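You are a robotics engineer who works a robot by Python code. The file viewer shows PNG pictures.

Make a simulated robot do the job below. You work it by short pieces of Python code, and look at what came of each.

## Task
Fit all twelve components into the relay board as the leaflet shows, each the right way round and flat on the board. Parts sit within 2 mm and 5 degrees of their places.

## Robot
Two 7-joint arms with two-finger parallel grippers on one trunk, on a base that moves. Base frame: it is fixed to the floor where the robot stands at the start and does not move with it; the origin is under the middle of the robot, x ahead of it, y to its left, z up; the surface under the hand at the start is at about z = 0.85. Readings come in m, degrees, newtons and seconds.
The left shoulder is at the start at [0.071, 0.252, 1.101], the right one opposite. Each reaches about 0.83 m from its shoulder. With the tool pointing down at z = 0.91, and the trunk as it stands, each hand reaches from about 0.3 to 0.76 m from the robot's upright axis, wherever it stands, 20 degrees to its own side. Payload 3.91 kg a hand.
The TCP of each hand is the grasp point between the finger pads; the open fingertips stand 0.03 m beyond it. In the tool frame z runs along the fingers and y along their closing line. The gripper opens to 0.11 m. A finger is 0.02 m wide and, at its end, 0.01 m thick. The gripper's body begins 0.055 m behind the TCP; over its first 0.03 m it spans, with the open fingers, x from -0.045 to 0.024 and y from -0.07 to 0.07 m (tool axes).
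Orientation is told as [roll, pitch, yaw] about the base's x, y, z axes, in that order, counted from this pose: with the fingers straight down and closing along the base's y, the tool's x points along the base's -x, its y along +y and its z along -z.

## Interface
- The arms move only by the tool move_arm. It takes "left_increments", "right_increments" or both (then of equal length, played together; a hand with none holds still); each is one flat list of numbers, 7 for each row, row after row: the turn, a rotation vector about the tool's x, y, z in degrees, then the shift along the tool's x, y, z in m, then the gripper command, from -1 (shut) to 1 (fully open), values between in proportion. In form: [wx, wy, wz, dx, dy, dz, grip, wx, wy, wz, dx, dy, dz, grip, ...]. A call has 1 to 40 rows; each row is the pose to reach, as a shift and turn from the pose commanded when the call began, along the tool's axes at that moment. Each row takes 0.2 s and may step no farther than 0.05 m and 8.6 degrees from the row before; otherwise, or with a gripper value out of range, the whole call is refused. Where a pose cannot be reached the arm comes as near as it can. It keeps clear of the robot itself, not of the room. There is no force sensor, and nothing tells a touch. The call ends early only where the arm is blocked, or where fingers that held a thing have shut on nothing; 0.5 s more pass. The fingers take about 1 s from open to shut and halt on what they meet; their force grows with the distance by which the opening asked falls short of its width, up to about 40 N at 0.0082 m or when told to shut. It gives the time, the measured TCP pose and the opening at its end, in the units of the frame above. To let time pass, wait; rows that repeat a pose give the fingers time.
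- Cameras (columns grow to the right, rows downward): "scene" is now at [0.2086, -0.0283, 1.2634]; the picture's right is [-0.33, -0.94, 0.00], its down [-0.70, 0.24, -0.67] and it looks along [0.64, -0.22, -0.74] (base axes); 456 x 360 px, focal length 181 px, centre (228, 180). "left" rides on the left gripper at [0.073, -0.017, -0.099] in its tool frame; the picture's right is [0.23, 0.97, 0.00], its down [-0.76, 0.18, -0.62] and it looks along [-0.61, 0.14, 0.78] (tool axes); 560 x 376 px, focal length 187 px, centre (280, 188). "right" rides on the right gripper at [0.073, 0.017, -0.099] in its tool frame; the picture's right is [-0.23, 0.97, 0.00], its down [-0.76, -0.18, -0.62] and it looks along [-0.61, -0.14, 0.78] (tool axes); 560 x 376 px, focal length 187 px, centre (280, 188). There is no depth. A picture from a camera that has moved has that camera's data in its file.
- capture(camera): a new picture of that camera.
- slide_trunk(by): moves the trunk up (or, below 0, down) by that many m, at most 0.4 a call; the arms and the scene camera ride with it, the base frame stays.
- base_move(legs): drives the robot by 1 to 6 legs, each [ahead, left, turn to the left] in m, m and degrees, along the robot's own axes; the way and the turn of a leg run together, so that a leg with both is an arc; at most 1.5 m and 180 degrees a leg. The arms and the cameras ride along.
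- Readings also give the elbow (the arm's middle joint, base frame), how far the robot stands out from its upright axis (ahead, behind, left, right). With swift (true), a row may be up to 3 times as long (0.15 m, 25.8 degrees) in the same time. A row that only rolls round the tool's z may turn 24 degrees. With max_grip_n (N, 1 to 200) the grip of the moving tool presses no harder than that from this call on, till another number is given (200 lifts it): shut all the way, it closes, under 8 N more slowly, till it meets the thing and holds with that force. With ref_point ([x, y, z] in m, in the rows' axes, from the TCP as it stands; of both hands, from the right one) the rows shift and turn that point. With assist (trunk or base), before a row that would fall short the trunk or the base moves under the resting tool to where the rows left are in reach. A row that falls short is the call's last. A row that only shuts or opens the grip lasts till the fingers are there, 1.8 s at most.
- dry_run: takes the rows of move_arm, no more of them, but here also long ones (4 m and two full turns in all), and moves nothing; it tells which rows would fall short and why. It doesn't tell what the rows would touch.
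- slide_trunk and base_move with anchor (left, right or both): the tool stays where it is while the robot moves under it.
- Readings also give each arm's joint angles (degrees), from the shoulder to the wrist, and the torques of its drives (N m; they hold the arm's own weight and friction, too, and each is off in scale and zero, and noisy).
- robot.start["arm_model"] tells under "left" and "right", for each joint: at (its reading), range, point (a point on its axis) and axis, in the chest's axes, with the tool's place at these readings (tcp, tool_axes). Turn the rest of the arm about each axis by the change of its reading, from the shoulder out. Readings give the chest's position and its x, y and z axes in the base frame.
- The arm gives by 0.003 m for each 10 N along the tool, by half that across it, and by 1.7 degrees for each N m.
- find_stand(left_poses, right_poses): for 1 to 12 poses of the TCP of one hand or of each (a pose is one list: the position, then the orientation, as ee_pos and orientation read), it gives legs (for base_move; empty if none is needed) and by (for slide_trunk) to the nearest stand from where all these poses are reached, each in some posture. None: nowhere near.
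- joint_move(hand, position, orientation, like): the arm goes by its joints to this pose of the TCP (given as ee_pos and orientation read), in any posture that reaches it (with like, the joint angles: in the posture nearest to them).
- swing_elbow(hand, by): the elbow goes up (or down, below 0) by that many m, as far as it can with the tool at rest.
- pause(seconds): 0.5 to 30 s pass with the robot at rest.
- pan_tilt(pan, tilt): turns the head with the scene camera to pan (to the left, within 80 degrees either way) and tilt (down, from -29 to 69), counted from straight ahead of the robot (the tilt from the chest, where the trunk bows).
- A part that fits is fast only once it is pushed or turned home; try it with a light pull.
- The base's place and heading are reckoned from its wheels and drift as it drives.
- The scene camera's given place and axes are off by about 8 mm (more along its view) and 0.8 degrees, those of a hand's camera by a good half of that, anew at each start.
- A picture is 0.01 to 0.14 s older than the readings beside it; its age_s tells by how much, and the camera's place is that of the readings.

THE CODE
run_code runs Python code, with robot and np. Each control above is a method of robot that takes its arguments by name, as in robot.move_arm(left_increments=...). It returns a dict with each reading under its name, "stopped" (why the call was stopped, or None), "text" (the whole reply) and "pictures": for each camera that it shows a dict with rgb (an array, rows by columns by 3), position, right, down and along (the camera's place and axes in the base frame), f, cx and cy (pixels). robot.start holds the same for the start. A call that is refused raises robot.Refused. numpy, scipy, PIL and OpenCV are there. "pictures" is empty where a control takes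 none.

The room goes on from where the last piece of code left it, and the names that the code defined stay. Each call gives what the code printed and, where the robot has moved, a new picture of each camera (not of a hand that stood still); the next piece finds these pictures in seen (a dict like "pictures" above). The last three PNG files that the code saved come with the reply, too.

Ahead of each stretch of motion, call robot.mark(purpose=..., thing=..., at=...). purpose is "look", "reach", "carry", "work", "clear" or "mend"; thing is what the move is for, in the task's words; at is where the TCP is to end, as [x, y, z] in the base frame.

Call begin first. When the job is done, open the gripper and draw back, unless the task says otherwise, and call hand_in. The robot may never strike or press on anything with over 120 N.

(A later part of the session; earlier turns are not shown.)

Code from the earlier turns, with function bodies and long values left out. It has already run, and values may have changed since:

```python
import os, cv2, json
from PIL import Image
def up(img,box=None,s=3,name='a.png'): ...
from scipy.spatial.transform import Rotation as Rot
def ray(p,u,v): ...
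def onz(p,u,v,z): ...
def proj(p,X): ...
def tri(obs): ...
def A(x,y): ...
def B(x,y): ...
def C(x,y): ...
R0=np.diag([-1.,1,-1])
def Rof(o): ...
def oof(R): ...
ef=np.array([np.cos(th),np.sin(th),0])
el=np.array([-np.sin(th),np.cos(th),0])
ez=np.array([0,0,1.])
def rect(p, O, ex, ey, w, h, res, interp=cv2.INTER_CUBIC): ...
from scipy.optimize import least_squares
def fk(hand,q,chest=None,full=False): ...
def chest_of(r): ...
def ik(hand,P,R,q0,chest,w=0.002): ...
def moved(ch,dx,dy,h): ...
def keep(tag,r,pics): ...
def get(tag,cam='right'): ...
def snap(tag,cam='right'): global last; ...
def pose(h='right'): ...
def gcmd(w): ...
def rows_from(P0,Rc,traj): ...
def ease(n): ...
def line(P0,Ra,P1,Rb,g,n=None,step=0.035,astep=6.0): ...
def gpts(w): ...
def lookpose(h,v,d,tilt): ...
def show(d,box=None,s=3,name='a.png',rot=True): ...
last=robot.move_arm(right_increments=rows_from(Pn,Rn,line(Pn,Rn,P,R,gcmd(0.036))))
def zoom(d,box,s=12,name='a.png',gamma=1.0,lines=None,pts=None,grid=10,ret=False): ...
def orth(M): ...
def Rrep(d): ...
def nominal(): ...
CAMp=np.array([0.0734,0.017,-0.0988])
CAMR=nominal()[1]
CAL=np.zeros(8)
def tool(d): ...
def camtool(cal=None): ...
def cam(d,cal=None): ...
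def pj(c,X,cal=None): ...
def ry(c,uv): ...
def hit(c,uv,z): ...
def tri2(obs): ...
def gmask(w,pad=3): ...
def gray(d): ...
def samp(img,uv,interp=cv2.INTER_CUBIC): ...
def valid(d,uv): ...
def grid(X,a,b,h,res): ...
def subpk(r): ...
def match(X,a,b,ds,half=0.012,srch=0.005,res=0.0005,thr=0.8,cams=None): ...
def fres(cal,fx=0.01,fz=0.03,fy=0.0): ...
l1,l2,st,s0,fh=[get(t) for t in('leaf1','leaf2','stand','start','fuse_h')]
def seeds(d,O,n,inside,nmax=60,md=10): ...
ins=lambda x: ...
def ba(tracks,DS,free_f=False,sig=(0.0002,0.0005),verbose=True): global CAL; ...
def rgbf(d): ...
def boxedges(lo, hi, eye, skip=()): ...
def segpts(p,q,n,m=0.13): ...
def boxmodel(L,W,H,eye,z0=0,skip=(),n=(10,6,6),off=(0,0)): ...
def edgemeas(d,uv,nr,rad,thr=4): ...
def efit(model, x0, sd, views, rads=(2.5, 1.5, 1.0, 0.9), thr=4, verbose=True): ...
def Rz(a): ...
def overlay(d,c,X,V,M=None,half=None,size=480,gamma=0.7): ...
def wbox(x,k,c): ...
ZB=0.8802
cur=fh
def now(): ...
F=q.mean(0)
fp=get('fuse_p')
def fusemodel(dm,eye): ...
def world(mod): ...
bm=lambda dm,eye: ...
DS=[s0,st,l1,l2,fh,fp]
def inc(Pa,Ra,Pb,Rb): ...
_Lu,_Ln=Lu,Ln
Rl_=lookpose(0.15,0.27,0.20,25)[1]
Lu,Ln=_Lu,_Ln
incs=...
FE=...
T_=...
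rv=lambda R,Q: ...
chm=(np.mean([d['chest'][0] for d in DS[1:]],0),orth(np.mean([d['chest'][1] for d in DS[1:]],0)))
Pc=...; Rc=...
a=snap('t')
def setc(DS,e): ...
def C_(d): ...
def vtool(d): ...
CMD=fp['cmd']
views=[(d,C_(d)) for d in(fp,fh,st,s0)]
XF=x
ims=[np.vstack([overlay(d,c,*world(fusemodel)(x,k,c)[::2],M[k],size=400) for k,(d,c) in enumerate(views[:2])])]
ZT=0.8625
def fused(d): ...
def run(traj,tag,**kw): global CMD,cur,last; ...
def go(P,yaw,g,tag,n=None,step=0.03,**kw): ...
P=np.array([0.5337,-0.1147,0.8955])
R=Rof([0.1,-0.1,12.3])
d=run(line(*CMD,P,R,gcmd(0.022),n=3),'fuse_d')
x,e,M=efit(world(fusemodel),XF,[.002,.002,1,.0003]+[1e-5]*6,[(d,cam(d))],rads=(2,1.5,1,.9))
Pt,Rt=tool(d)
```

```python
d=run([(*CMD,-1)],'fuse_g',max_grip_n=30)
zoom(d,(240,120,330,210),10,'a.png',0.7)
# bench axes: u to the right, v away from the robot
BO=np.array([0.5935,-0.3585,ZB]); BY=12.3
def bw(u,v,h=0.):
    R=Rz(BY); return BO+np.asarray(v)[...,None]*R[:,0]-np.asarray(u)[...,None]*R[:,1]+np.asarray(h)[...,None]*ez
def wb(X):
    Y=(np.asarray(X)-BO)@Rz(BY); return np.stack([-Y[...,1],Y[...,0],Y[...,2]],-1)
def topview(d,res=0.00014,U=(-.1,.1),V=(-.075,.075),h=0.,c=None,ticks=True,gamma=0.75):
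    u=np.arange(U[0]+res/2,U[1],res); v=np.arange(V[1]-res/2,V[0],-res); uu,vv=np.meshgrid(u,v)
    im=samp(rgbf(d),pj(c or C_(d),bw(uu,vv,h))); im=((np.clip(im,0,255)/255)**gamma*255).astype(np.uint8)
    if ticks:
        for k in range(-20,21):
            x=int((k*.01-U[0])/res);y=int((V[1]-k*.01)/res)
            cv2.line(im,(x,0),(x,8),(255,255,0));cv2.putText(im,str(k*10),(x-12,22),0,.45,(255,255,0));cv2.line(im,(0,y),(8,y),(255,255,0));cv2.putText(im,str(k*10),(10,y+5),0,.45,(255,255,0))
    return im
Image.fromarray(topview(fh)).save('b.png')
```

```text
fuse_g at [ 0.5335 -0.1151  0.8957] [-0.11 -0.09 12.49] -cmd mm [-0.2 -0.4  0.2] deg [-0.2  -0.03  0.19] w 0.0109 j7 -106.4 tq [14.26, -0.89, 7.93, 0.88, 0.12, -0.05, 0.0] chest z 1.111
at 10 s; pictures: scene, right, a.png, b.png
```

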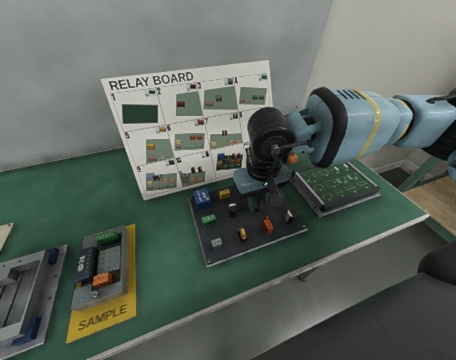

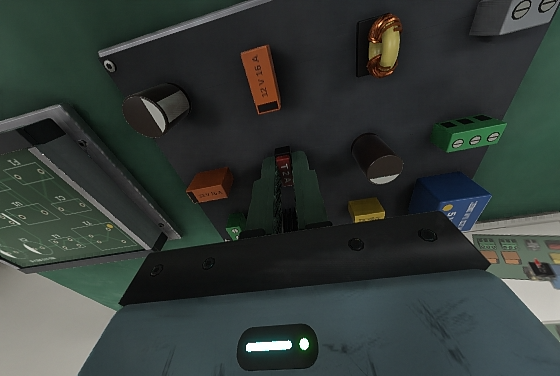

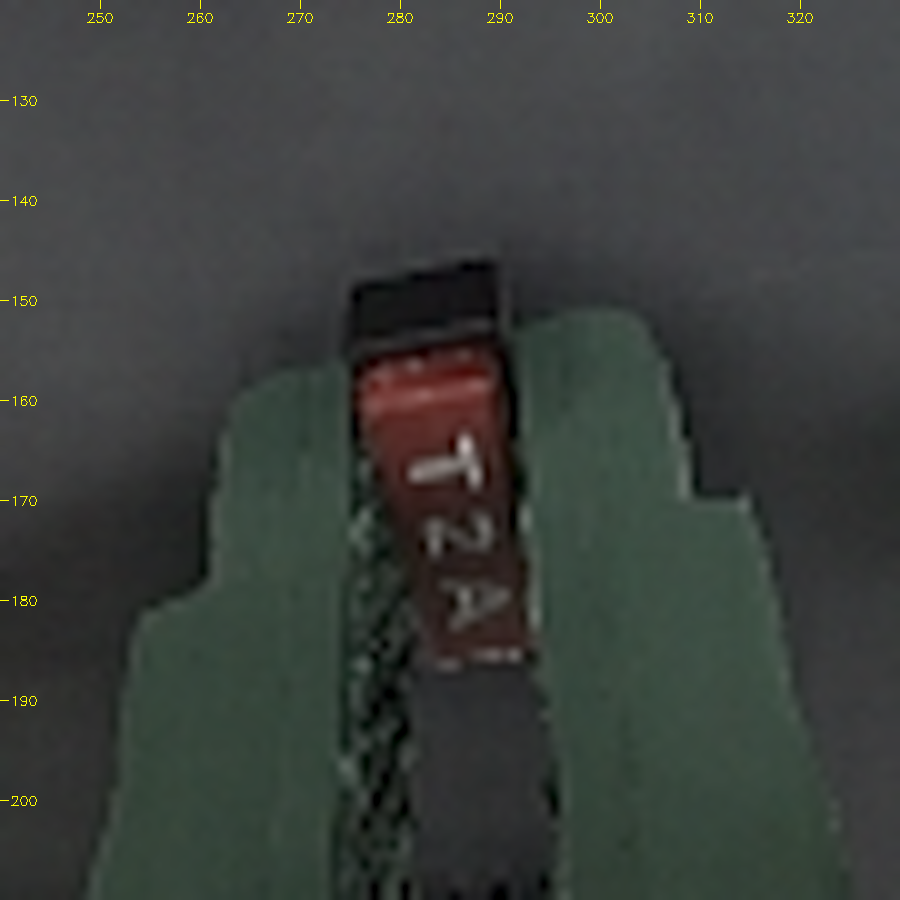

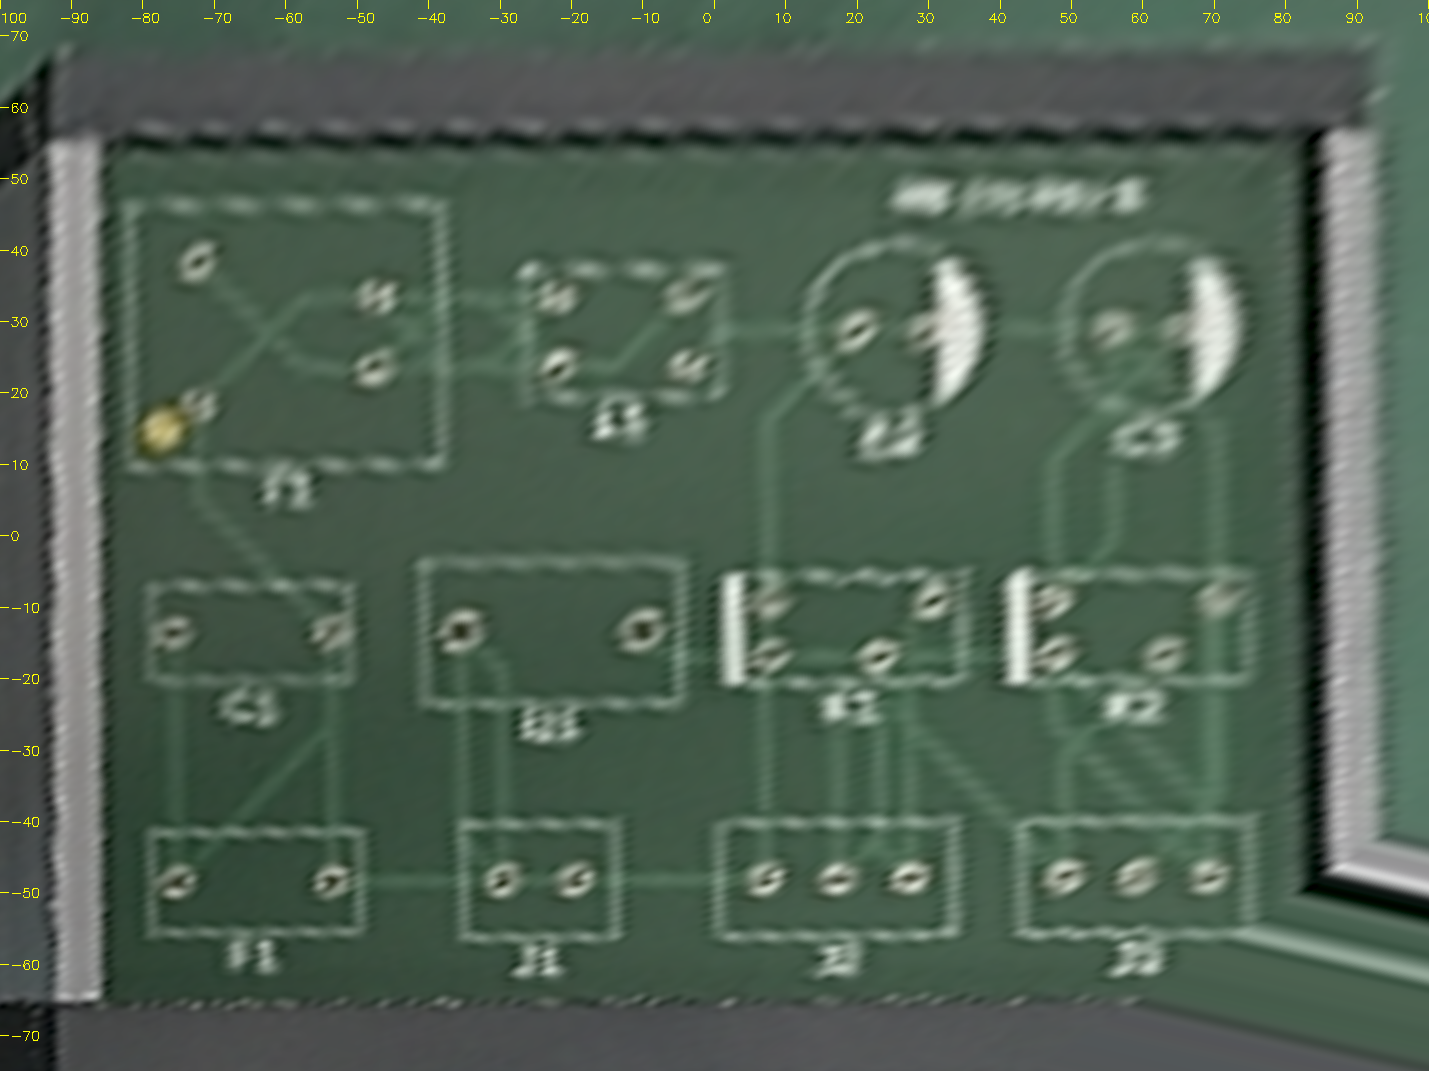

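```python
def yaw_of(R): return oof(R)[2]
YAW=12.3   # unwrapped heading of the hand
def arc(P1,yaw1,zt,g0,g1=None,lift=(0.006,0.022),step=0.03,astep=14,tilt=(0,0)):
    global YAW
    P0,Ra=CMD; g1=g0 if g1 is None else g1
    tr=[]
    for i,h in enumerate(lift):
        tr.append((P0+[0,0,h],Ra if i<len(lift)-1 else Rof([0,0,YAW]),g0))
    za=P0[2]+(lift[-1] if lift else 0); D=(np.array(P1)-P0)[:2]
    n=int(np.ceil(max(np.linalg.norm(D)/step,abs(yaw1-YAW)/astep,3)))+1
    for k in range(1,n+1):
        t=k/n; s=3*t*t-2*t**3
        up_=1-(1-min(1,k/min(2.5,n/2)))**2; dn=(1-min(1,(n-k)/min(3.,n/2)))**2
        z=za+(zt-za)*up_+(P1[2]-zt)*dn
        tr.append((np.r_[P0[:2]+D*s,z],Rof([0,0,YAW+(yaw1-YAW)*s]),g1 if k>1 else g0))
    return tr
PL={'F1':(-64.2,-48.5),'J1':(-24.4,-48.3),'J2':(17.3,-48),'J3':(59.3,-47.8),'C1':(-64.8,-13.6),'U1':(-22.7,-13.4),'K1':(19.3,-13),'K2':(59.3,-12.8),'T1':(-60,28.3),'L1':(-12.8,28.5),'C2':(25,29),'C3':(60.7,29)}
P=bw(*np.array(PL['F1'])/1000,0.033+0.025)
tr_=arc(P,-77.7,0.955,-1)
print(robot.dry_run(right_increments=rows_from(*CMD,tr_))['text'])
robot.mark(purpose='carry',thing='fuse',at=(P-[0,0,0.025]).tolist())
d=run(tr_,'fuse_b'); YAW=-77.7
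zoom(d,(240,100,330,200),10,'a.png',0.7)
Image.fromarray(topview(d)).save('b.png')
```

```text
every row is in reach
Traceback (most recent call last):
  File "code21", line 23, in <module>
    d=run(tr_,'fuse_b'); YAW=-77.7
  File "code19", line 8, in run
    last=robot.move_arm(right_increments=rows_from(*CMD,traj),**kw); stp=last['stopped']; tq=last['right_joint torques']; txt=last['text']
Refused: row 4 steps farther than a row can; nothing moved
at 10 s; pictures: scene
```

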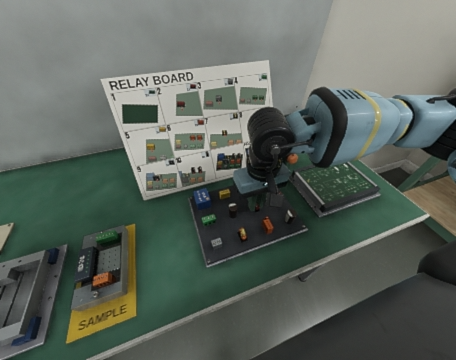

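```python
def arc(P1,yaw1,zt,g0,g1=None,lift=(0.006,0.022),step=0.036,astep=8.3):
    P0,Ra=CMD; g1=g0 if g1 is None else g1
    tr=[(P0+[0,0,h],Ra,g0) for h in lift]
    za=P0[2]+(lift[-1] if lift else 0); D=(np.array(P1)-P0)[:2]
    m=max(np.linalg.norm(D)/step,abs(yaw1-YAW)/astep)
    v=np.r_[.3,.7,np.ones(max(1,int(np.ceil(m-1.85)))),.6,.25]; s_=np.cumsum(v)/v.sum(); n=len(v)
    for k,s in enumerate(s_,1):
        up_=1-(1-min(1,k/min(2.5,n/2)))**2; dn=(1-min(1,(n-k)/min(3.,n/2)))**1.3
        z=za+(zt-za)*up_+(P1[2]-zt)*dn
        tr.append((np.r_[P0[:2]+D*s,z],Rof([0,0,YAW+(yaw1-YAW)*s]),g1 if k>1 else g0))
    return tr
tr_=arc(P,-77.7,0.955,-1)
robot.mark(purpose='carry',thing='fuse',at=(P-[0,0,0.025]).tolist())
d=run(tr_,'fuse_b'); YAW=-77.7
zoom(d,(240,100,330,200),10,'a.png',0.7)
Image.fromarray(topview(d)).save('b.png')
```

```text
fuse_b at [ 0.5319 -0.3064  0.9375] [ -0.06   0.17 -77.8 ] -cmd mm [-0.5 -0.3 -0.7] deg [ 0.16  0.09 -0.1 ] w 0.0109 j7 -42.8 tq [8.89, -2.31, 7.56, 0.39, 0.09, -0.19, -0.08] chest z 1.1122
at 13 s; pictures: scene, right, a.png, b.png
```

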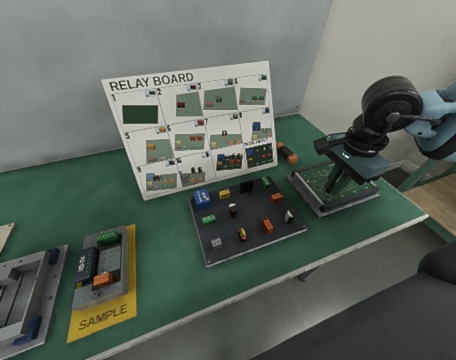

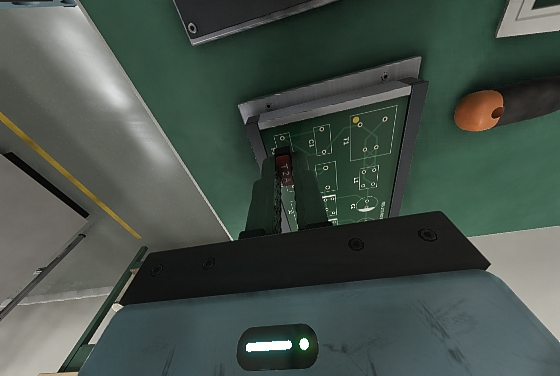

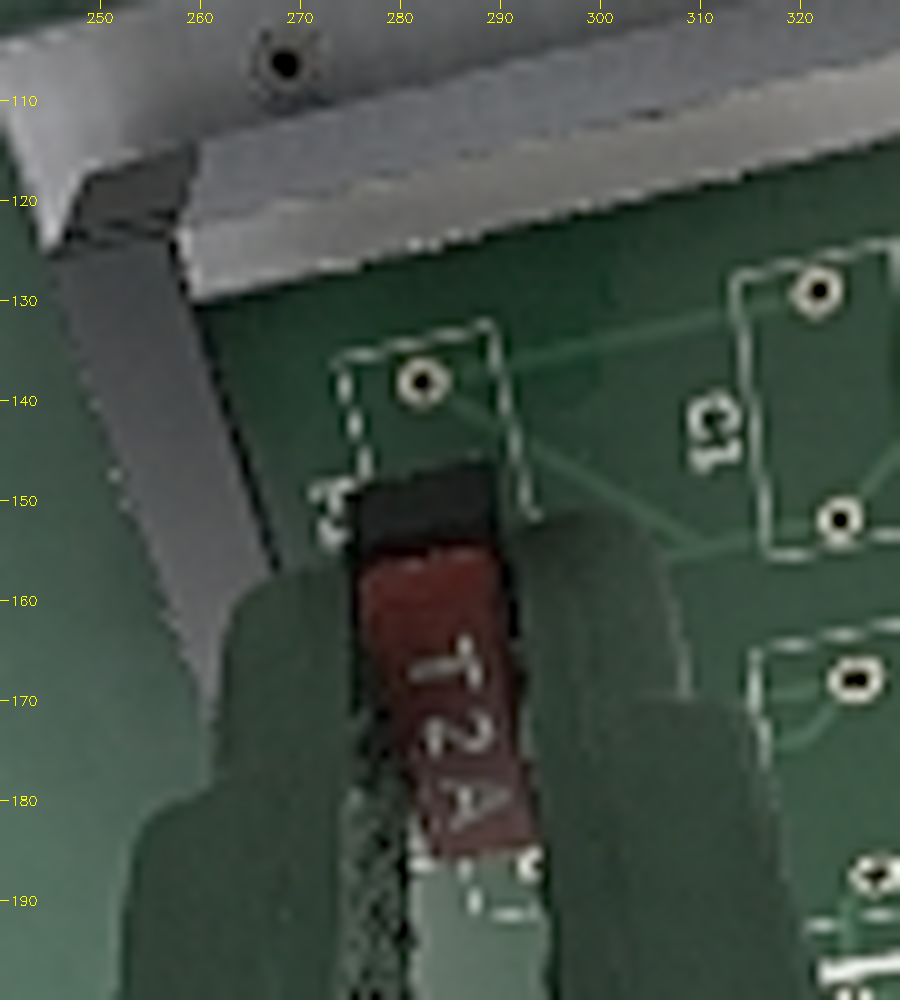

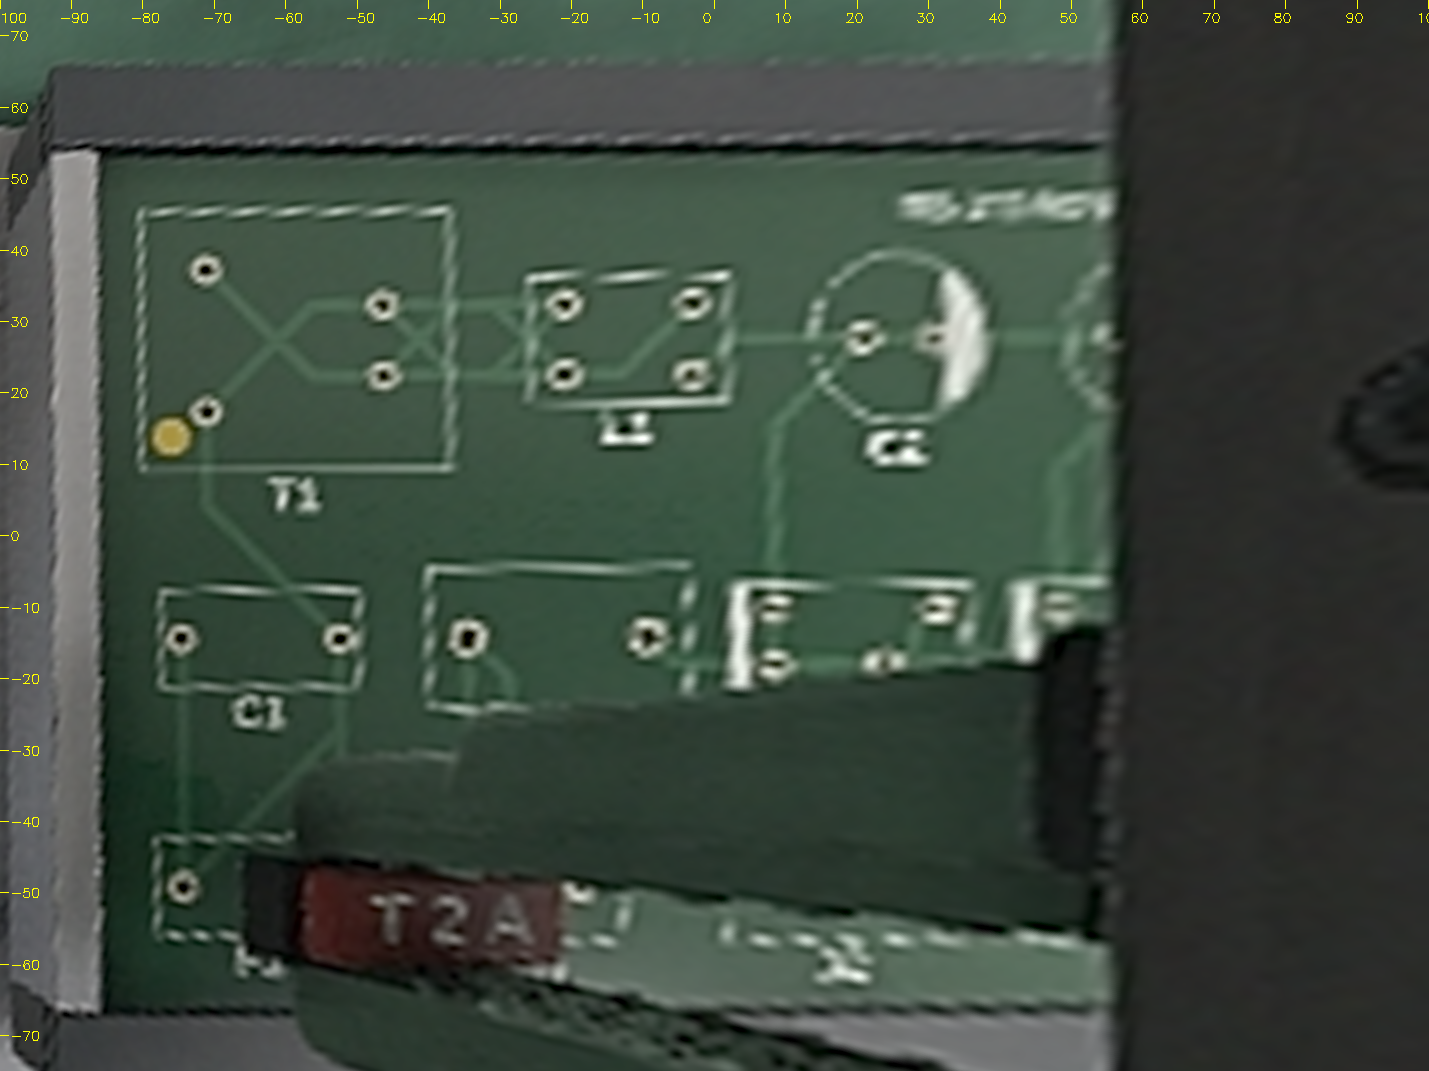

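```python
G={};GS={}
def par(n,v,s): G[n]=float(v);GS[n]=(float(v),s)
for i in range(3): par(f'c{i}',CAL[i],0.003)
for i in range(3,6): par(f'c{i}',CAL[i],0.004)
par('fx',.0094,.0005);par('fy',.0004,.0004)
b0=bw(0.0003,-0.0053); par('bx',b0[0],.003);par('by',b0[1],.003);par('bz',ZB,.002);par('byaw',12.5,1)
ROW={'F1':'n','J1':'n','J2':'n','J3':'n','C1':'m','U1':'m','K1':'m','K2':'m','T1':'f','L1':'f','C2':'f','C3':'f'}
for k in PL: par('u'+k,PL[k][0]/1e3,.001); par('dv'+k,0,.0001)
par('vn',-.043,.001);par('vm',-.008,.001);par('vf',.0337,.001)
for n,v in dict(pF=11,pJ=5.05,pC=11.25,pU=12.7,pK=11.4,pK2=3.8,pKv=3.8,pT=12.5,pT1=10,pT2=5,pL=9,pLv=5,pE=5).items(): par(n,v/1e3,.0003)
def pads(G):
    g=G;o={}
    o['F1']=[(-g['pF'],0),(g['pF'],0)];o['J1']=[(-g['pJ'],0),(g['pJ'],0)];o['J2']=o['J3']=[(-2*g['pJ'],0),(0,0),(2*g['pJ'],0)]
    o['C1']=[(-g['pC'],0),(g['pC'],0)];o['U1']=[(-g['pU'],0),(g['pU'],0)]
    o['K1']=o['K2']=[(-g['pK'],g['pKv']),(-g['pK'],-g['pKv']),(g['pK'],g['pKv']),(g['pK2'],-g['pKv'])]
    o['T1']=[(-g['pT'],g['pT1']),(-g['pT'],-g['pT1']),(g['pT'],g['pT2']),(g['pT'],-g['pT2'])]
    o['L1']=[(a*g['pL'],b*g['pLv']) for a in(-1,1) for b in(-1,1)];o['C2']=o['C3']=[(-g['pE'],0),(g['pE'],0)]
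    return np.array([(g['u'+k]+a,g['v'+ROW[k]]+g['dv'+k]+b) for k in PL for a,b in o[k]]),[k for k in PL for _ in o[k]]
def rz(a):
    a=np.radians(a);c,s=np.cos(a),np.sin(a);return np.array([[c,-s,0],[s,c,0],[0,0,1.]])
def padsw(G):
    p=pads(G)[0];R=rz(G['byaw']); return np.array([G['bx'],G['by'],G['bz']])+p[:,1:2]*R[:,0]-p[:,:1]*R[:,1]
PADN=pads(G)[1]
def sync():
    global BO,BY,ZB,ZT
    BO=np.array([G['bx'],G['by'],G['bz']]);BY=G['byaw'];ZB=G['bz'];ZT=G['zt'];CAL[:6]=[G[f'c{i}'] for i in range(6)];CAL[6:]=0
def place(k,h=0.): return bw(G['u'+k],G['v'+ROW[k]]+G['dv'+k],h)
# tray parts: row, column from the left, turn from the fitted heading, kind
TP={'grey':(0,0,180,'grey'),'choke':(0,1,90,'choke'),'relayA':(0,2,-90,'relay'),'capA':(0,3,180,'cap'),'greenA':(1,0,0,'green'),'capB':(1,1,90,'cap'),'fuse':(1,2,90,'fuse'),'relayB':(1,3,180,'relay'),'trafo':(2,0,90,'trafo'),'yellow':(2,1,0,'yellow'),'sink':(2,2,180,'sink'),'greenB':(2,3,90,'green')}
par('zt',ZT,.002);par('tyaw',12.3,1)
for k,(r_,c_,ph,kind) in TP.items():
    p=np.array([.4466,-.0068,0])+.062*(r_*ef-c_*el); par('x'+k,p[0],.0015);par('y'+k,p[1],.0015);par('a'+k,0,0.3)
for kind,dm in dict(grey=(20,14,18),green=(30,14,18),relay=(28,13,24.5),trafo=(41.3,34.3,30.5),yellow=(26,11,19),fuse=(28,12,15),sink=(35,18,30),choke=(26,16,28),cap=(22,22,35)).items():
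    for n,v in zip('LWH',dm): par(n+kind,v/1e3,.001)
sync()
BOXY=('grey','green','relay','trafo','yellow')
STATE={k:'tray' for k in TP}
def dims(kind,G=G): return np.array([G['L'+kind],G['W'+kind],G['H'+kind]])
def ppose(k,where,G=G):
    # part's x runs to the right when fitted
    if where=='tray': return np.array([G['x'+k],G['y'+k],G['zt']]),rz(G['tyaw']-90+TP[k][2]+G['a'+k])
    return place(where),rz(BY-90)
def occl(c,X,boxes):
    o=np.zeros(len(X),bool)
    for O,R,lo,hi in boxes:
        a=(c[0]-O)@R; b=(X-O)@R-a
        with np.errstate(divide='ignore',invalid='ignore'):
            t1=(lo-a)/b;t2=(hi-a)/b
        tn=np.minimum(t1,t2).max(1);tf=np.maximum(t1,t2).min(1); o|=(tn<tf)&(tn<1)&(tf>0)
    return o
def blockers(d,c,but=None,m=0.001):
    B_=[]
    for k,wh in d['state'].items():
        if k==but: continue
        dm=dims(TP[k][3])
        if wh=='hand':
            p,r=camtool();R=c[1]@r.T;P=c[0]-R@p; O=P+R@[0,0,d.get('hz',0.033)]; R=R@R0
        else: O,R=ppose(k,wh)
        B_.append((O,R,np.r_[-dm[:2]/2-m,0],np.r_[dm[:2]/2+m,dm[2]+m]))
    return B_
def findpads(d,c,srch=0.0025):
    res=0.0002;h=14;s=int(srch/res);R=rz(BY);out=[];B_=blockers(d,c)
    t=np.arange(-h-15,h+16)*res; rr=np.hypot(*np.meshgrid(t,t)); ring=np.array([[np.cos(a),np.sin(a),0] for a in np.arange(8)*np.pi/4])*0.0026
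    red=np.ascontiguousarray(rgbf(d)[...,0]*0.5+gray(d)*0.5)
    for j,X in enumerate(padsw(G)):
        if (X-c[0])@c[1][:,2]<0.03: continue
        if not valid(d,pj(c,X+ring)).all() or occl(c,X+ring,B_).any(): continue
        uv=pj(c,grid(X,R[:,0],R[:,1],h+s,res)); J=np.c_[uv[h+s,h+s+1]-uv[h+s,h+s],uv[h+s+1,h+s]-uv[h+s,h+s]]
        sv=np.linalg.svd(J)[1]/res/1000
        if sv.min()<0.38: continue
        ro,ri=(0.0027,0.0014) if PADN[j]=='U1' else (0.0022,0.001)
        T=np.where(rr<ri,-0.35,np.where(rr<ro,1.,0)).astype(np.float32)
        k=np.stack(np.meshgrid(np.arange(-14,15),np.arange(-14,15)),-1)@J.T; K=np.exp(-0.5*(k**2).sum(-1)/0.42**2);K/=K.sum()
        T=cv2.filter2D(T,-1,K.astype(np.float32))[15:-15,15:-15]; mk=(rr[15:-15,15:-15]<ro+0.0005).astype(np.float32)
        pk=subpk(np.nan_to_num(cv2.matchTemplate(samp(red,uv),T,cv2.TM_CCOEFF_NORMED,mask=mk)))
        if pk and pk[1]>0.55:
            sg=0.12 if pk[1]>0.8 else 0.22
            if PADN[j] in('C2','C3') and PADN[j-1]==PADN[j]: sg=0.4
            out.append((j,*pj(c,X+res*(pk[0][0]*R[:,0]+pk[0][1]*R[:,1])),sg))
    return np.array(out).reshape(-1,4)
def findedges(d,c,rad):
    out={}
    for k,wh in d['state'].items():
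        kind=TP[k][3]
        if wh!='tray' or kind not in BOXY: continue
        O,R=ppose(k,wh);dm=dims(kind)
        if (O-c[0])@c[1][:,2]<0.05: continue
        Xl,T,V=boxmodel(*dm,(c[0]-O)@R,n=(8,5,4)); X=O+Xl@R.T; uv=pj(c,X); t=pj(c,X+T@R.T*1e-4)-uv; ln=np.linalg.norm(t,axis=1); nr=(t/ln[:,None])[:,::-1]*[1,-1]
        V=V&valid(d,uv)&~occl(c,X,blockers(d,c,k))&(ln>0.03)
        if V.sum()<10: continue
        # drop edges that lie close beside another
        D=uv[None]-uv[:,None]; dn=np.abs((D*nr[:,None]).sum(2)); dt=np.sqrt(np.maximum((D**2).sum(2)-dn**2,0))
        V&=~((dn>0.02)&(dn<2.2)&(dt<2.5)&V[None]&(np.abs(nr@nr.T)>0.9)).any(1)
        o,ok=edgemeas(d,uv,nr,rad,6); ok&=V
        if ok.sum()>5: out[k]=(Xl[ok]/dm,(uv+nr*o[:,None])[ok],nr[ok])
    return out
def rob(r): return np.sign(r)*np.sqrt(4*np.log1p(r*r/4))
def rodr(v): return cv2.Rodrigues(np.asarray(v,float))[0]
def vcam(d,e,G):
    P,R=d['prior']; R=rodr(e[3:])@R; P=P+e[:3]
    return P+R@(CAMp+[G['c0'],G['c1'],G['c2']]),R@CAMR@rodr([G['c3'],G['c4'],G['c5']])
def vres(d,e,G,PW):
    c=vcam(d,e,G); r=[e[:3]/0.0005,e[3:]/0.0009]
    if len(d['pads']): r.append(rob(((pj(c,PW[d['pads'][:,0].astype(int)])-d['pads'][:,1:3])/d['pads'][:,3:]).ravel()))
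    for k,(Xn,uv,nr) in d['edges'].items():
        O,R=ppose(k,'tray',G); r.append(0.55*rob(((pj(c,O+(Xn*dims(TP[k][3],G))@R.T)-uv)*nr).sum(1)/0.25))
    return np.concatenate(r)
def prep(d):
    if 'prior' not in d:
        d['prior']=fused(d) if d is not s0 else tool(d); d['e']=np.zeros(6); d.setdefault('state',dict(STATE))
def measure(d,rad,srch):
    c=vcam(d,d['e'],G); d['pads']=findpads(d,c,srch); d['edges']=findedges(d,c,rad)
def localize(d,verbose=True):
    prep(d);PW=padsw(G)
    for rad,srch in((2.2,.0025),(1.2,.0012)):
        measure(d,rad,srch); s=least_squares(lambda e:vres(d,e,G,PW),d['e'],x_scale=0.001); d['e']=s.x
    d['c']=vcam(d,d['e'],G)
    if verbose:
        pr=pj(d['c'],PW[d['pads'][:,0].astype(int)])-d['pads'][:,1:3]
        print('loc',d['tag'],'pads',len(pr),'rms %.2f'%(np.sqrt((pr**2).mean()) if len(pr) else 0),'edges',sum(len(v[0]) for v in d['edges'].values()),'e',(d['e']*1e3).round(2))
    return vtool(d)
def globalba(ds,iters=4,rad=1.2,srch=0.0012):
    names=list(G); sd=np.array([GS[n][1] for n in names]); mu=np.array([GS[n][0] for n in names]); ng=len(names)
    for d in ds: prep(d); measure(d,rad,srch)
    def allres(G):
        PW=padsw(G); cal=np.r_[[G[f'c{i}'] for i in range(6)],0,0]
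        return [vres(d,d['e'],G,PW) for d in ds]+[fres(cal,G['fx'],.03,G['fy'])/0.3,(np.array([G[n] for n in names])-mu)/sd]
    for it in range(iters):
        r0=allres(G); r=np.concatenate(r0); off=np.cumsum([0]+[len(a) for a in r0]); J=np.zeros((len(r),ng+6*len(ds)))
        for i,n in enumerate(names):
            G2=dict(G);G2[n]+=sd[i]*1e-3; J[:,i]=(np.concatenate(allres(G2))-r)/1e-3
        PW=padsw(G)
        for k,d in enumerate(ds):
            for i in range(6):
                e=d['e'].copy();e[i]+=1e-6; J[off[k]:off[k+1],ng+6*k+i]=(vres(d,e,G,PW)-r0[k])/1e-3
        H=J.T@J; dx=-np.linalg.solve(H,J.T@r)*0.8
        for i,n in enumerate(names): G[n]+=dx[i]*sd[i]
        for k,d in enumerate(ds): d['e']=d['e']+dx[ng+6*k:ng+6*k+6]*1e-3
    sync(); es=np.sqrt(np.diag(np.linalg.inv(H)))[:ng]*sd
    for d in ds: d['c']=vcam(d,d['e'],G)
    print('cost',r@r,len(r)); return dict(zip(names,es))
def pg(es,keys=None): print('  '.join('%s %.2f(%.2f)'%(n,G[n]*(1 if 'yaw' in n or n[0]=='a' else 1e3),es[n]*(1 if 'yaw' in n or n[0]=='a' else 1e3)) for n in (keys or G) if es[n]<0.9*GS[n][1]))
fd,fg,fb=get('fuse_d'),get('fuse_g'),get('fuse_b')
VS=[s0,st,fh,fp,fd,fg]
for d in VS: d.pop('m',None); localize(d)
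STATE['fuse']='hand'; localize(fb); VS.append(fb)
es=globalba(VS,rad=2); es=globalba(VS); pg(es)
for d in VS: localize(d)
```

```text
loc start pads 0 rms 0.00 edges 183 e [ 0.63 -0.08  0.88  1.06 -0.38 -1.87]
loc stand pads 5 rms 0.17 edges 195 e [-0.25  0.09  0.11  0.44  0.62 -1.79]
loc fuse_h pads 29 rms 0.13 edges 202 e [ 0.89 -0.04  0.61 -1.2   1.76 -1.79]
loc fuse_p pads 21 rms 0.14 edges 194 e [-0.05  0.69  0.37  0.01  2.56 -0.8 ]
loc fuse_d pads 14 rms 0.15 edges 194 e [ 0.35  0.17  0.99 -1.47  0.46 -1.88]
loc fuse_g pads 14 rms 0.14 edges 197 e [ 0.34  0.32  0.73 -1.66 -0.23 -1.02]
loc fuse_b pads 12 rms 0.19 edges 0 e [ 0.75  1.22  1.1  -0.16 -0.37 -0.49]
cost 519.2480393630485 1560
cost 412.69592677078515 1558
c0 3.90(0.29)  c1 -3.88(0.18)  c2 0.24(0.41)  c3 0.84(0.95)  c4 -0.86(1.09)  c5 1.65(1.19)  fx 9.44(0.11)  fy 0.66(0.15)  bx 588.14(0.70)  by -360.82(0.56)  bz 879.04(0.54)  byaw 12.48(0.09)  uF1 -64.72(0.33)  dvF1 0.01(0.07)  uJ1 -24.70(0.33)  dvJ1 -0.02(0.07)  uJ2 17.27(0.32)  dvJ2 -0.02(0.07)  uJ3 59.29(0.36)  dvJ3 0.02(0.08)  uC1 -64.74(0.32)  dvC1 -0.03(0.07)  uU1 -22.72(0.30)  dvU1 -0.00(0.07)  uK1 19.29(0.31)  dvK1 0.02(0.07)  uK2 59.32(0.36)  dvK2 0.01(0.08)  uT1 -59.75(0.32)  dvT1 0.02(0.07)  uL1 -12.71(0.31)  dvL1 -0.02(0.07)  uC2 25.21(0.40)  dvC2 0.02(0.08)  uC3 61.38(0.46)  vn -43.32(0.57)  vm -8.23(0.57)  vf 33.83(0.58)  pF 10.97(0.05)  pJ 5.09(0.04)  pC 11.21(0.05)  pU 12.72(0.06)  pK 11.47(0.08)  pK2 3.96(0.14)  pKv 3.80(0.04)  pT 12.49(0.05)  pT1 10.03(0.05)  pT2 5.01(0.04)  pL 8.96(0.05)  pLv 4.97(0.03)  zt 862.23(0.54)  tyaw 12.26(0.19)  xgrey 446.14(0.35)  ygrey -7.33(0.34)  agrey 0.12(0.23)  xrelayA 472.32(0.27)  yrelayA -128.48(0.22)  arelayA 0.19(0.22)  xgreenA 506.76(0.37)  ygreenA 6.48(0.35)  agreenA -0.11(0.21)  xrelayB 546.49(0.31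)  yrelayB -175.04(0.24)  arelayB -0.08(0.22)  xtrafo 567.13(0.44)  ytrafo 19.63(0.39)  atrafo -0.17(0.21)  xyellow 580.58(0.42)  yyellow -41.35(0.33)  xgreenB 606.99(0.44)  ygreenB -162.08(0.36)  Lgrey 20.16(0.10)  Wgrey 13.50(0.13)  Hgrey 18.12(0.11)  Lgreen 30.17(0.12)  Wgreen 13.65(0.08)  Hgreen 17.74(0.13)  Lrelay 27.94(0.09)  Wrelay 12.87(0.06)  Hrelay 24.41(0.16)  Ltrafo 41.05(0.30)  Wtrafo 34.05(0.17)  Htrafo 30.78(0.15)  Lyellow 26.19(0.32)  Wyellow 11.75(0.36)  Hyellow 18.98(0.19)
loc start pads 0 rms 0.00 edges 177 e [ 0.54 -0.24  0.57  0.37 -0.57 -0.68]
loc stand pads 5 rms 0.15 edges 194 e [-0.24 -0.14 -0.31  0.09  0.42 -0.59]
loc fuse_h pads 29 rms 0.10 edges 204 e [ 0.44 -0.25 -0.16 -0.44 -0.16 -0.05]
loc fuse_p pads 21 rms 0.06 edges 205 e [-0.51  0.76 -0.43  0.82  0.33  0.49]
loc fuse_d pads 16 rms 0.06 edges 198 e [ 0.26 -0.18  0.08 -0.48 -0.22 -0.72]
loc fuse_g pads 16 rms 0.07 edges 209 e [ 0.1   0.04  0.02 -0.4   0.5   0.49]
loc fuse_b pads 12 rms 0.07 edges 0 e [ 0.18  0.44  0.53  0.05 -0.03  0.64]
at 13 s; pictures: none, as the robot has not moved
```

```python
b0=bw(0.00028,-0.00025)
for k,v in dict(F1=-65,J1=-25,J2=17,J3=59,C1=-65,U1=-23,K1=19,K2=59,T1=-60,L1=-13,C2=25,C3=61).items(): par('u'+k,v/1e3,2e-5 if k not in('C2','C3') else 1e-4); par('dv'+k,0,2e-5)
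for n,v in dict(vn=-43,vm=-8,vf=34,pF=11,pJ=5.08,pC=11.25,pU=12.7,pK=11.5,pK2=4,pKv=3.78,pT=12.5,pT1=10,pT2=5,pL=9,pLv=5,pE=5).items(): par(n,v/1e3,3e-5)
par('bx',b0[0],.003);par('by',b0[1],.003)
es=globalba(VS,iters=6); pg(es,[n for n in G if n[0] in'cbfztLWH'])
def fingerboxes(d,c,m=0.0004):
    p,r=camtool();R=c[1]@r.T;P=c[0]-R@p;h=d['w']/2+G['fy']
    return [(P,R,np.array([-.0097-m,h+0.0001,-.06]),np.array([.0097+m,h+.012,.03+m])),(P,R,np.array([-.0097-m,-h-.012,-.06]),np.array([.0097+m,-h-0.0004,.03+m]))]
def tightview(d,c=None):
    c=c or C_(d); v=dict(d); B_=fingerboxes(d,c); ey=B_[0][1][:,1]
    v['vf']=lambda X,uv:~(occl(c,X+ey*0.0009,B_[:1])|occl(c,X,B_))&(uv[:,1]<222); return v,c
views=[(fh,C_(fh)),(fp,C_(fp)),tightview(fd),tightview(fg)]
x,e,M=efit(world(fusemodel),[.5338,-.1148,12.3,ZT,.028,.012,.010,.0245,.0102,.015],[.002,.002,.3,.00005,.001,.001,.002,.001,.001,.002],views,rads=(1.2,1,.9,.9));print(x,e);XF=x
ims=[overlay(d,c,*world(fusemodel)(x,k,c)[::2],M[k],size=500) for k,(d,c) in enumerate(views)][2:]
def inhand(mod,dm,d,O,Rp,sd=(.0005,.0004,.00015,.3,.5,.3),rads=(1.5,1,.9),thr=4):
    # O,Rp: the part's pose in the tool frame, first guess
    def m(x,k,c):
        R=rodr(np.radians(x[3:]))@Rp; X,T,V=mod(dm,R.T@(c[0]-x[:3])); return x[:3]+X@R.T,T@R.T,V
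    v=tightview(d,camtool()); x,e,M=efit(m,np.r_[O,0,0,0],sd,[v],rads=rads,thr=thr); R=rodr(np.radians(x[3:]))@Rp
    print(d['tag'],'in hand mm',(x[:3]*1e3).round(2),'+-',(e[:3]*1e3).round(2),'up axis deg',np.degrees(R[:2,2]).round(2),'dturn',x[3:].round(2))
    return x[:3],R,overlay(*v,*m(x,0,v[1])[::2],M[0],size=500)
Pt,Rt=vtool(fg); O=Rt.T@(x[[0,1,3]]-Pt); Rp=Rt.T@rz(x[2]); print(O*1e3,np.degrees(Rp[:2,2]))
a=inhand(fusemodel,XF[4:],fg,O,Rp); b=inhand(fusemodel,XF[4:],fb,O,Rp)
Image.fromarray(np.hstack([ims[0],a[2],b[2]])).save('a.png')
HO,HR=b[:2]
def perr(d,k):
    Pt,Rt=vtool(d); X=Pt+Rt@HO; R=Rt@HR; e=wb(X)-wb(place(k)); up_=R[:,2]@rz(BY-90)
    yw=(np.degrees(np.arctan2(R[1,0],R[0,0]))-(BY-90)+180)%360-180
    print(d['tag'],'part - place: right %.2f  far %.2f  up %.2f mm; turn %.2f; lean right %.2f far %.2f'%(*(e*1e3),yw,*np.degrees(up_[:2])),'| tcp-cmd',((Pt-d['cmd'][0])@rz(BY-90)*1e3).round(2))
    return X,yw
perr(fb,'F1')
```

```text
cost 413.85443290766847 1558
c0 3.90(0.26)  c1 -3.84(0.16)  c2 0.25(0.41)  c3 0.81(0.63)  c4 -1.10(0.99)  c5 1.30(1.15)  fx 9.44(0.11)  fy 0.66(0.15)  bx 587.86(0.38)  by -360.92(0.25)  bz 879.30(0.47)  byaw 12.51(0.08)  zt 862.26(0.51)  tyaw 12.28(0.19)  Lgrey 20.14(0.10)  Wgrey 13.49(0.12)  Hgrey 18.12(0.11)  Lgreen 30.15(0.12)  Wgreen 13.66(0.08)  Hgreen 17.72(0.13)  Lrelay 27.94(0.09)  Wrelay 12.87(0.06)  Hrelay 24.41(0.16)  Ltrafo 41.05(0.30)  Wtrafo 34.06(0.17)  Htrafo 30.74(0.15)  Lyellow 26.19(0.32)  Wyellow 11.75(0.36)  Hyellow 18.98(0.19)
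  n [86, 86, 88, 51] rms 0.24
[ 0.534  -0.1148 12.044   0.8623  0.029   0.0116  0.0098  0.0248  0.0103  0.0146] [0.0001 0.     0.1307 0.     0.0002 0.0001 0.0002 0.0001 0.0001 0.0002]
[-0.5187  0.2626 33.4476] [-0.0542 -0.1273]
  n [51] rms 0.24
fuse_g in hand mm [-0.69 -0.05 33.37] +- [0.13 0.09 0.14] up axis deg [ 0.5  -0.28] dturn [-0.15 -0.55  0.11]
  n [48] rms 0.25
fuse_b in hand mm [-0.51 -0.02 33.47] +- [0.13 0.09 0.14] up axis deg [-0.2  -0.02] dturn [ 0.11  0.15 -0.12]
fuse_b part - place: right -0.46  far 0.39  up 25.36 mm; turn -0.63; lean right 0.37 far 0.03 | tcp-cmd [-0.35 -0.33 -0.06]
at 13 s; pictures: a.png
```

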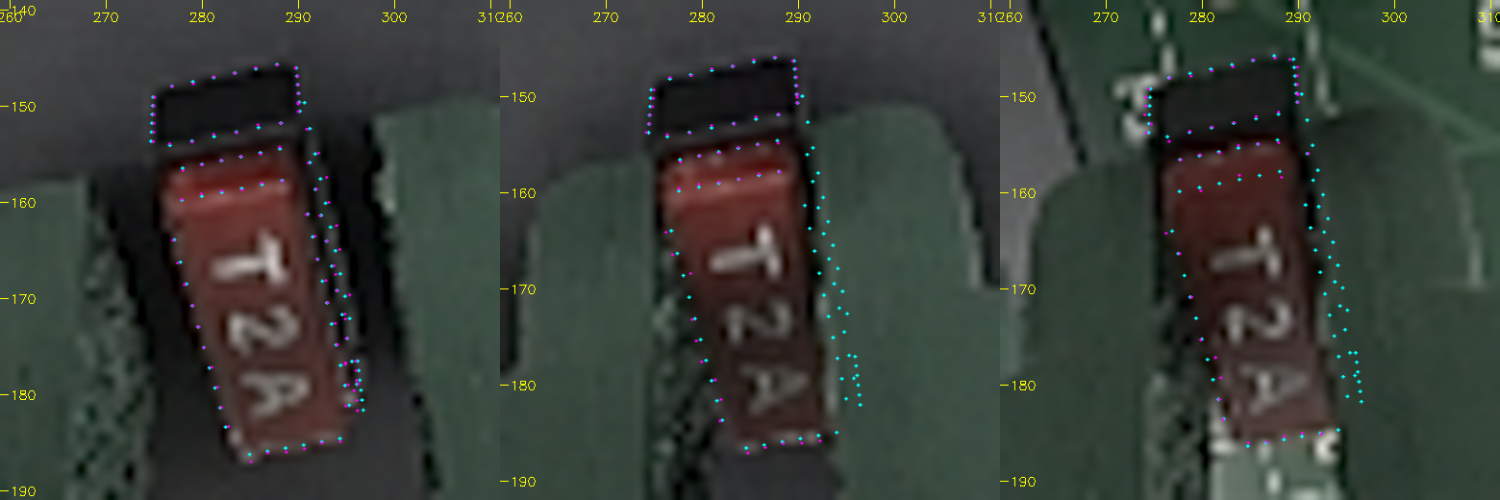

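```python
HO=np.array([0.00005,0,0.03345]); HR=R0.copy()
def aim(d,k,h,gain=1.0,rot=True):
    # commanded pose that brings the held part to height h above its place
    Pt,Rt=vtool(d); Pc,Rc=d['cmd']
    Rw=rz(BY-90)@HR.T if rot else Rt
    Pw=place(k,h)-Rw@HO
    return Pw+gain*(Pc-Pt),(rodr(gain*Rot.from_matrix(Rc@Rt.T).as_rotvec())@Rw if rot else Rc)
perr(fb,'F1')
P,R=aim(fb,'F1',0.009,0.5)
d=run(line(*CMD,P,R,-1,n=3),'fuse_a'); localize(d); perr(d,'F1')
def marks(d,k):
    c=C_(d); return pj(c,padsw(G)[[i for i,n in enumerate(PADN) if n==k]])
zoom(d,(245,115,325,195),11,'a.png',0.7,pts=marks(d,'F1'))
```

```text
fuse_b part - place: right -1.02  far 0.41  up 25.39 mm; turn -0.27; lean right 0.17 far 0.05 | tcp-cmd [-0.35 -0.33 -0.06]
fuse_a at [ 0.5317 -0.3077  0.9213] [ -0.06   0.12 -77.66] -cmd mm [-0.3 -0.8 -0.4] deg [ 0.18  0.13 -0.2 ] w 0.0109 j7 -43.1 tq [9.04, -1.84, 7.7, 0.75, 0.15, -0.21, -0.04] chest z 1.1122
loc fuse_a pads 11 rms 0.09 edges 0 e [ 0.3   0.95  0.47  0.1  -0.25 -0.04]
fuse_a part - place: right -0.09  far 0.14  up 9.06 mm; turn -0.17; lean right 0.12 far 0.05 | tcp-cmd [-0.19  0.01  0.03]
at 14 s; pictures: scene, right, a.png
```

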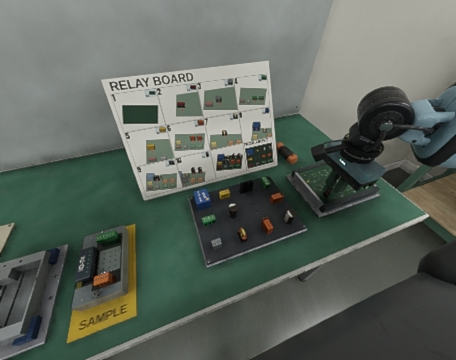

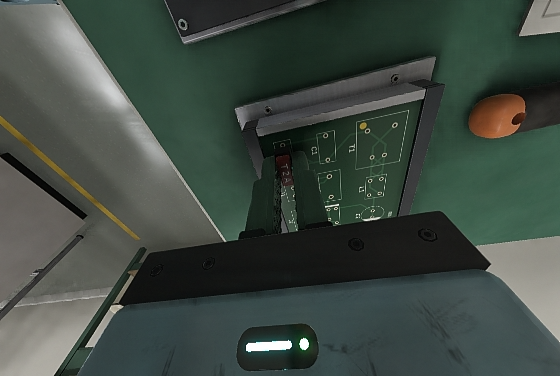

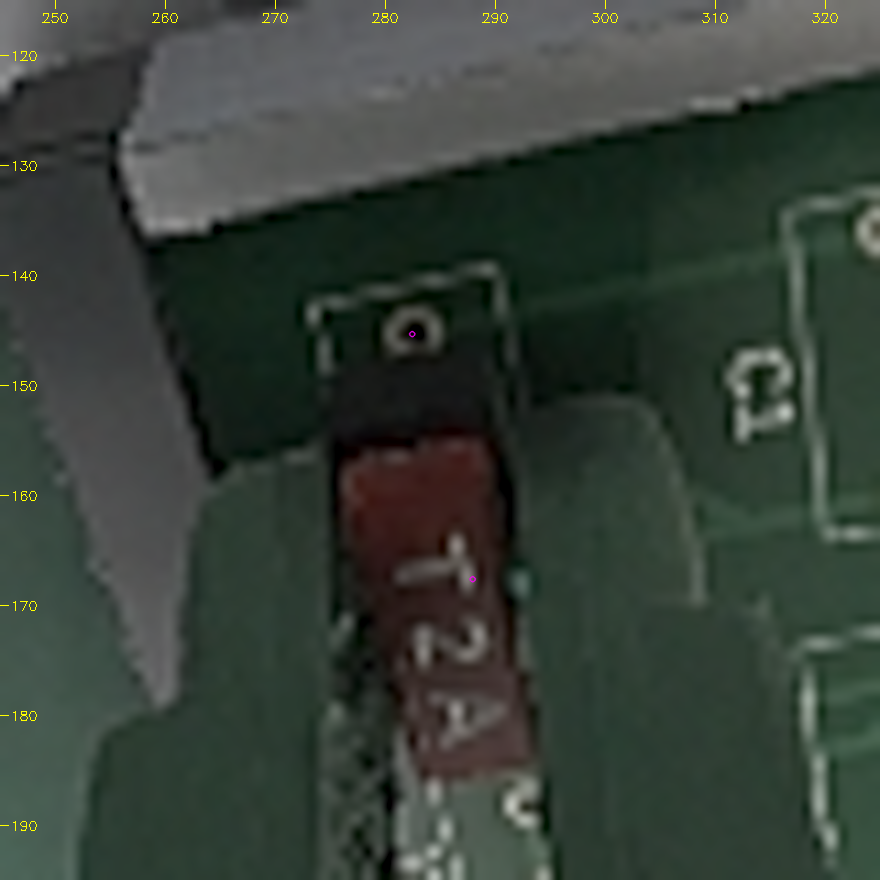

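```python
fa=d
robot.mark(purpose='work',thing='fuse',at=aim(fa,'F1',0)[0].tolist())
d=run([(*aim(fa,'F1',h),-1) for h in(.006,.004,.002,0)],'fuse_i'); localize(d); perr(d,'F1')
zoom(d,(245,115,325,195),11,'a.png',0.6,pts=marks(d,'F1'))
```

```text
fuse_i at [ 0.5313 -0.3077  0.9123] [  0.07  -0.27 -77.33] -cmd mm [-0.6 -0.7 -0.4] deg [-0.06 -0.01 -0.04] w 0.0109 j7 -43.2 tq [8.67, -1.62, 7.52, 0.6, 0.07, -0.23, -0.05] chest z 1.1122
loc fuse_i pads 10 rms 0.07 edges 0 e [ 0.63  0.58  1.06  0.14 -0.28 -0.65]
fuse_i part - place: right 0.46  far 0.08  up 0.60 mm; turn 0.13; lean right -0.26 far -0.09 | tcp-cmd [0.11 0.04 0.63]
at 15 s; pictures: scene, right, a.png
```

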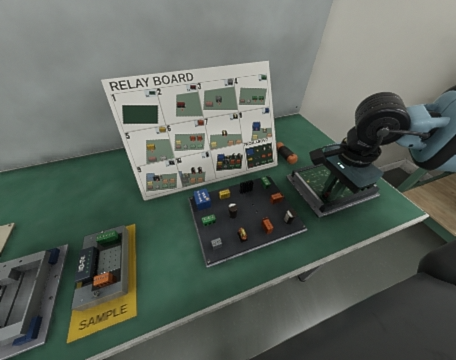

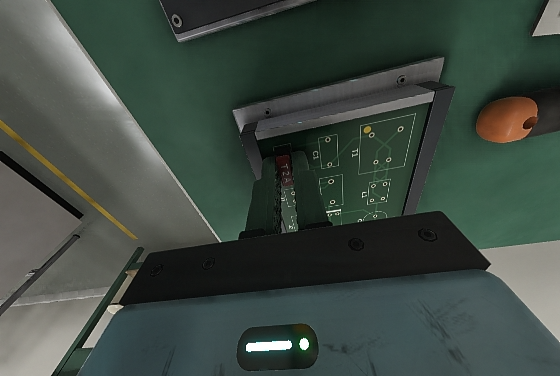

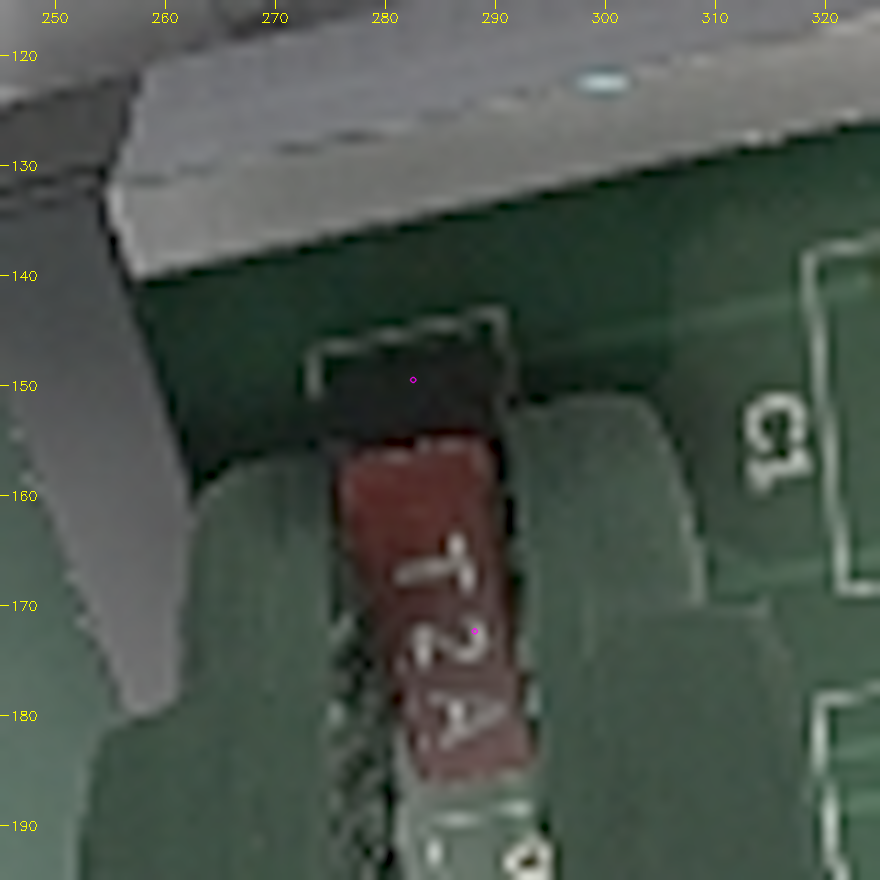

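```python
Pi,Ri=CMD
d=run([(Pi-[0,0,h],Ri,-1) for h in(.002,.0045)],'fuse_s'); localize(d); perr(d,'F1')
def slip(a,b,box):
    x0,y0,x1,y1=box; f=lambda d,m:cv2.resize(gray(d)[y0-m:y1+m,x0-m:x1+m],None,fx=4,fy=4,interpolation=cv2.INTER_CUBIC)
    pk=subpk(cv2.matchTemplate(f(b,4),f(a,0),cv2.TM_CCOEFF_NORMED)); return (pk[0]/4).round(2) if pk else None
print('slip px',slip(fa,d,(280,162,291,184)))
zoom(d,(245,115,325,195),11,'a.png',0.6,pts=marks(d,'F1'))
```

```text
fuse_s at [ 0.5317 -0.3074  0.9116] [  0.26  -0.07 -77.26] -cmd mm [-0.2 -0.4  3.4] deg [ 0.17 -0.16  0.03] w 0.0109 j7 -43.4 tq [4.97, -2.18, 4.78, 0.56, 0.17, -0.62, -0.09] chest z 1.1124
loc fuse_s pads 10 rms 0.07 edges 0 e [ 0.1   0.21  1.47 -0.21 -0.56 -1.07]
fuse_s part - place: right 0.44  far 0.06  up 0.30 mm; turn 0.17; lean right -0.09 far -0.29 | tcp-cmd [ 0.19 -0.1   4.82]
slip px [-0.01  0.02]
at 16 s; pictures: scene, a.png
```

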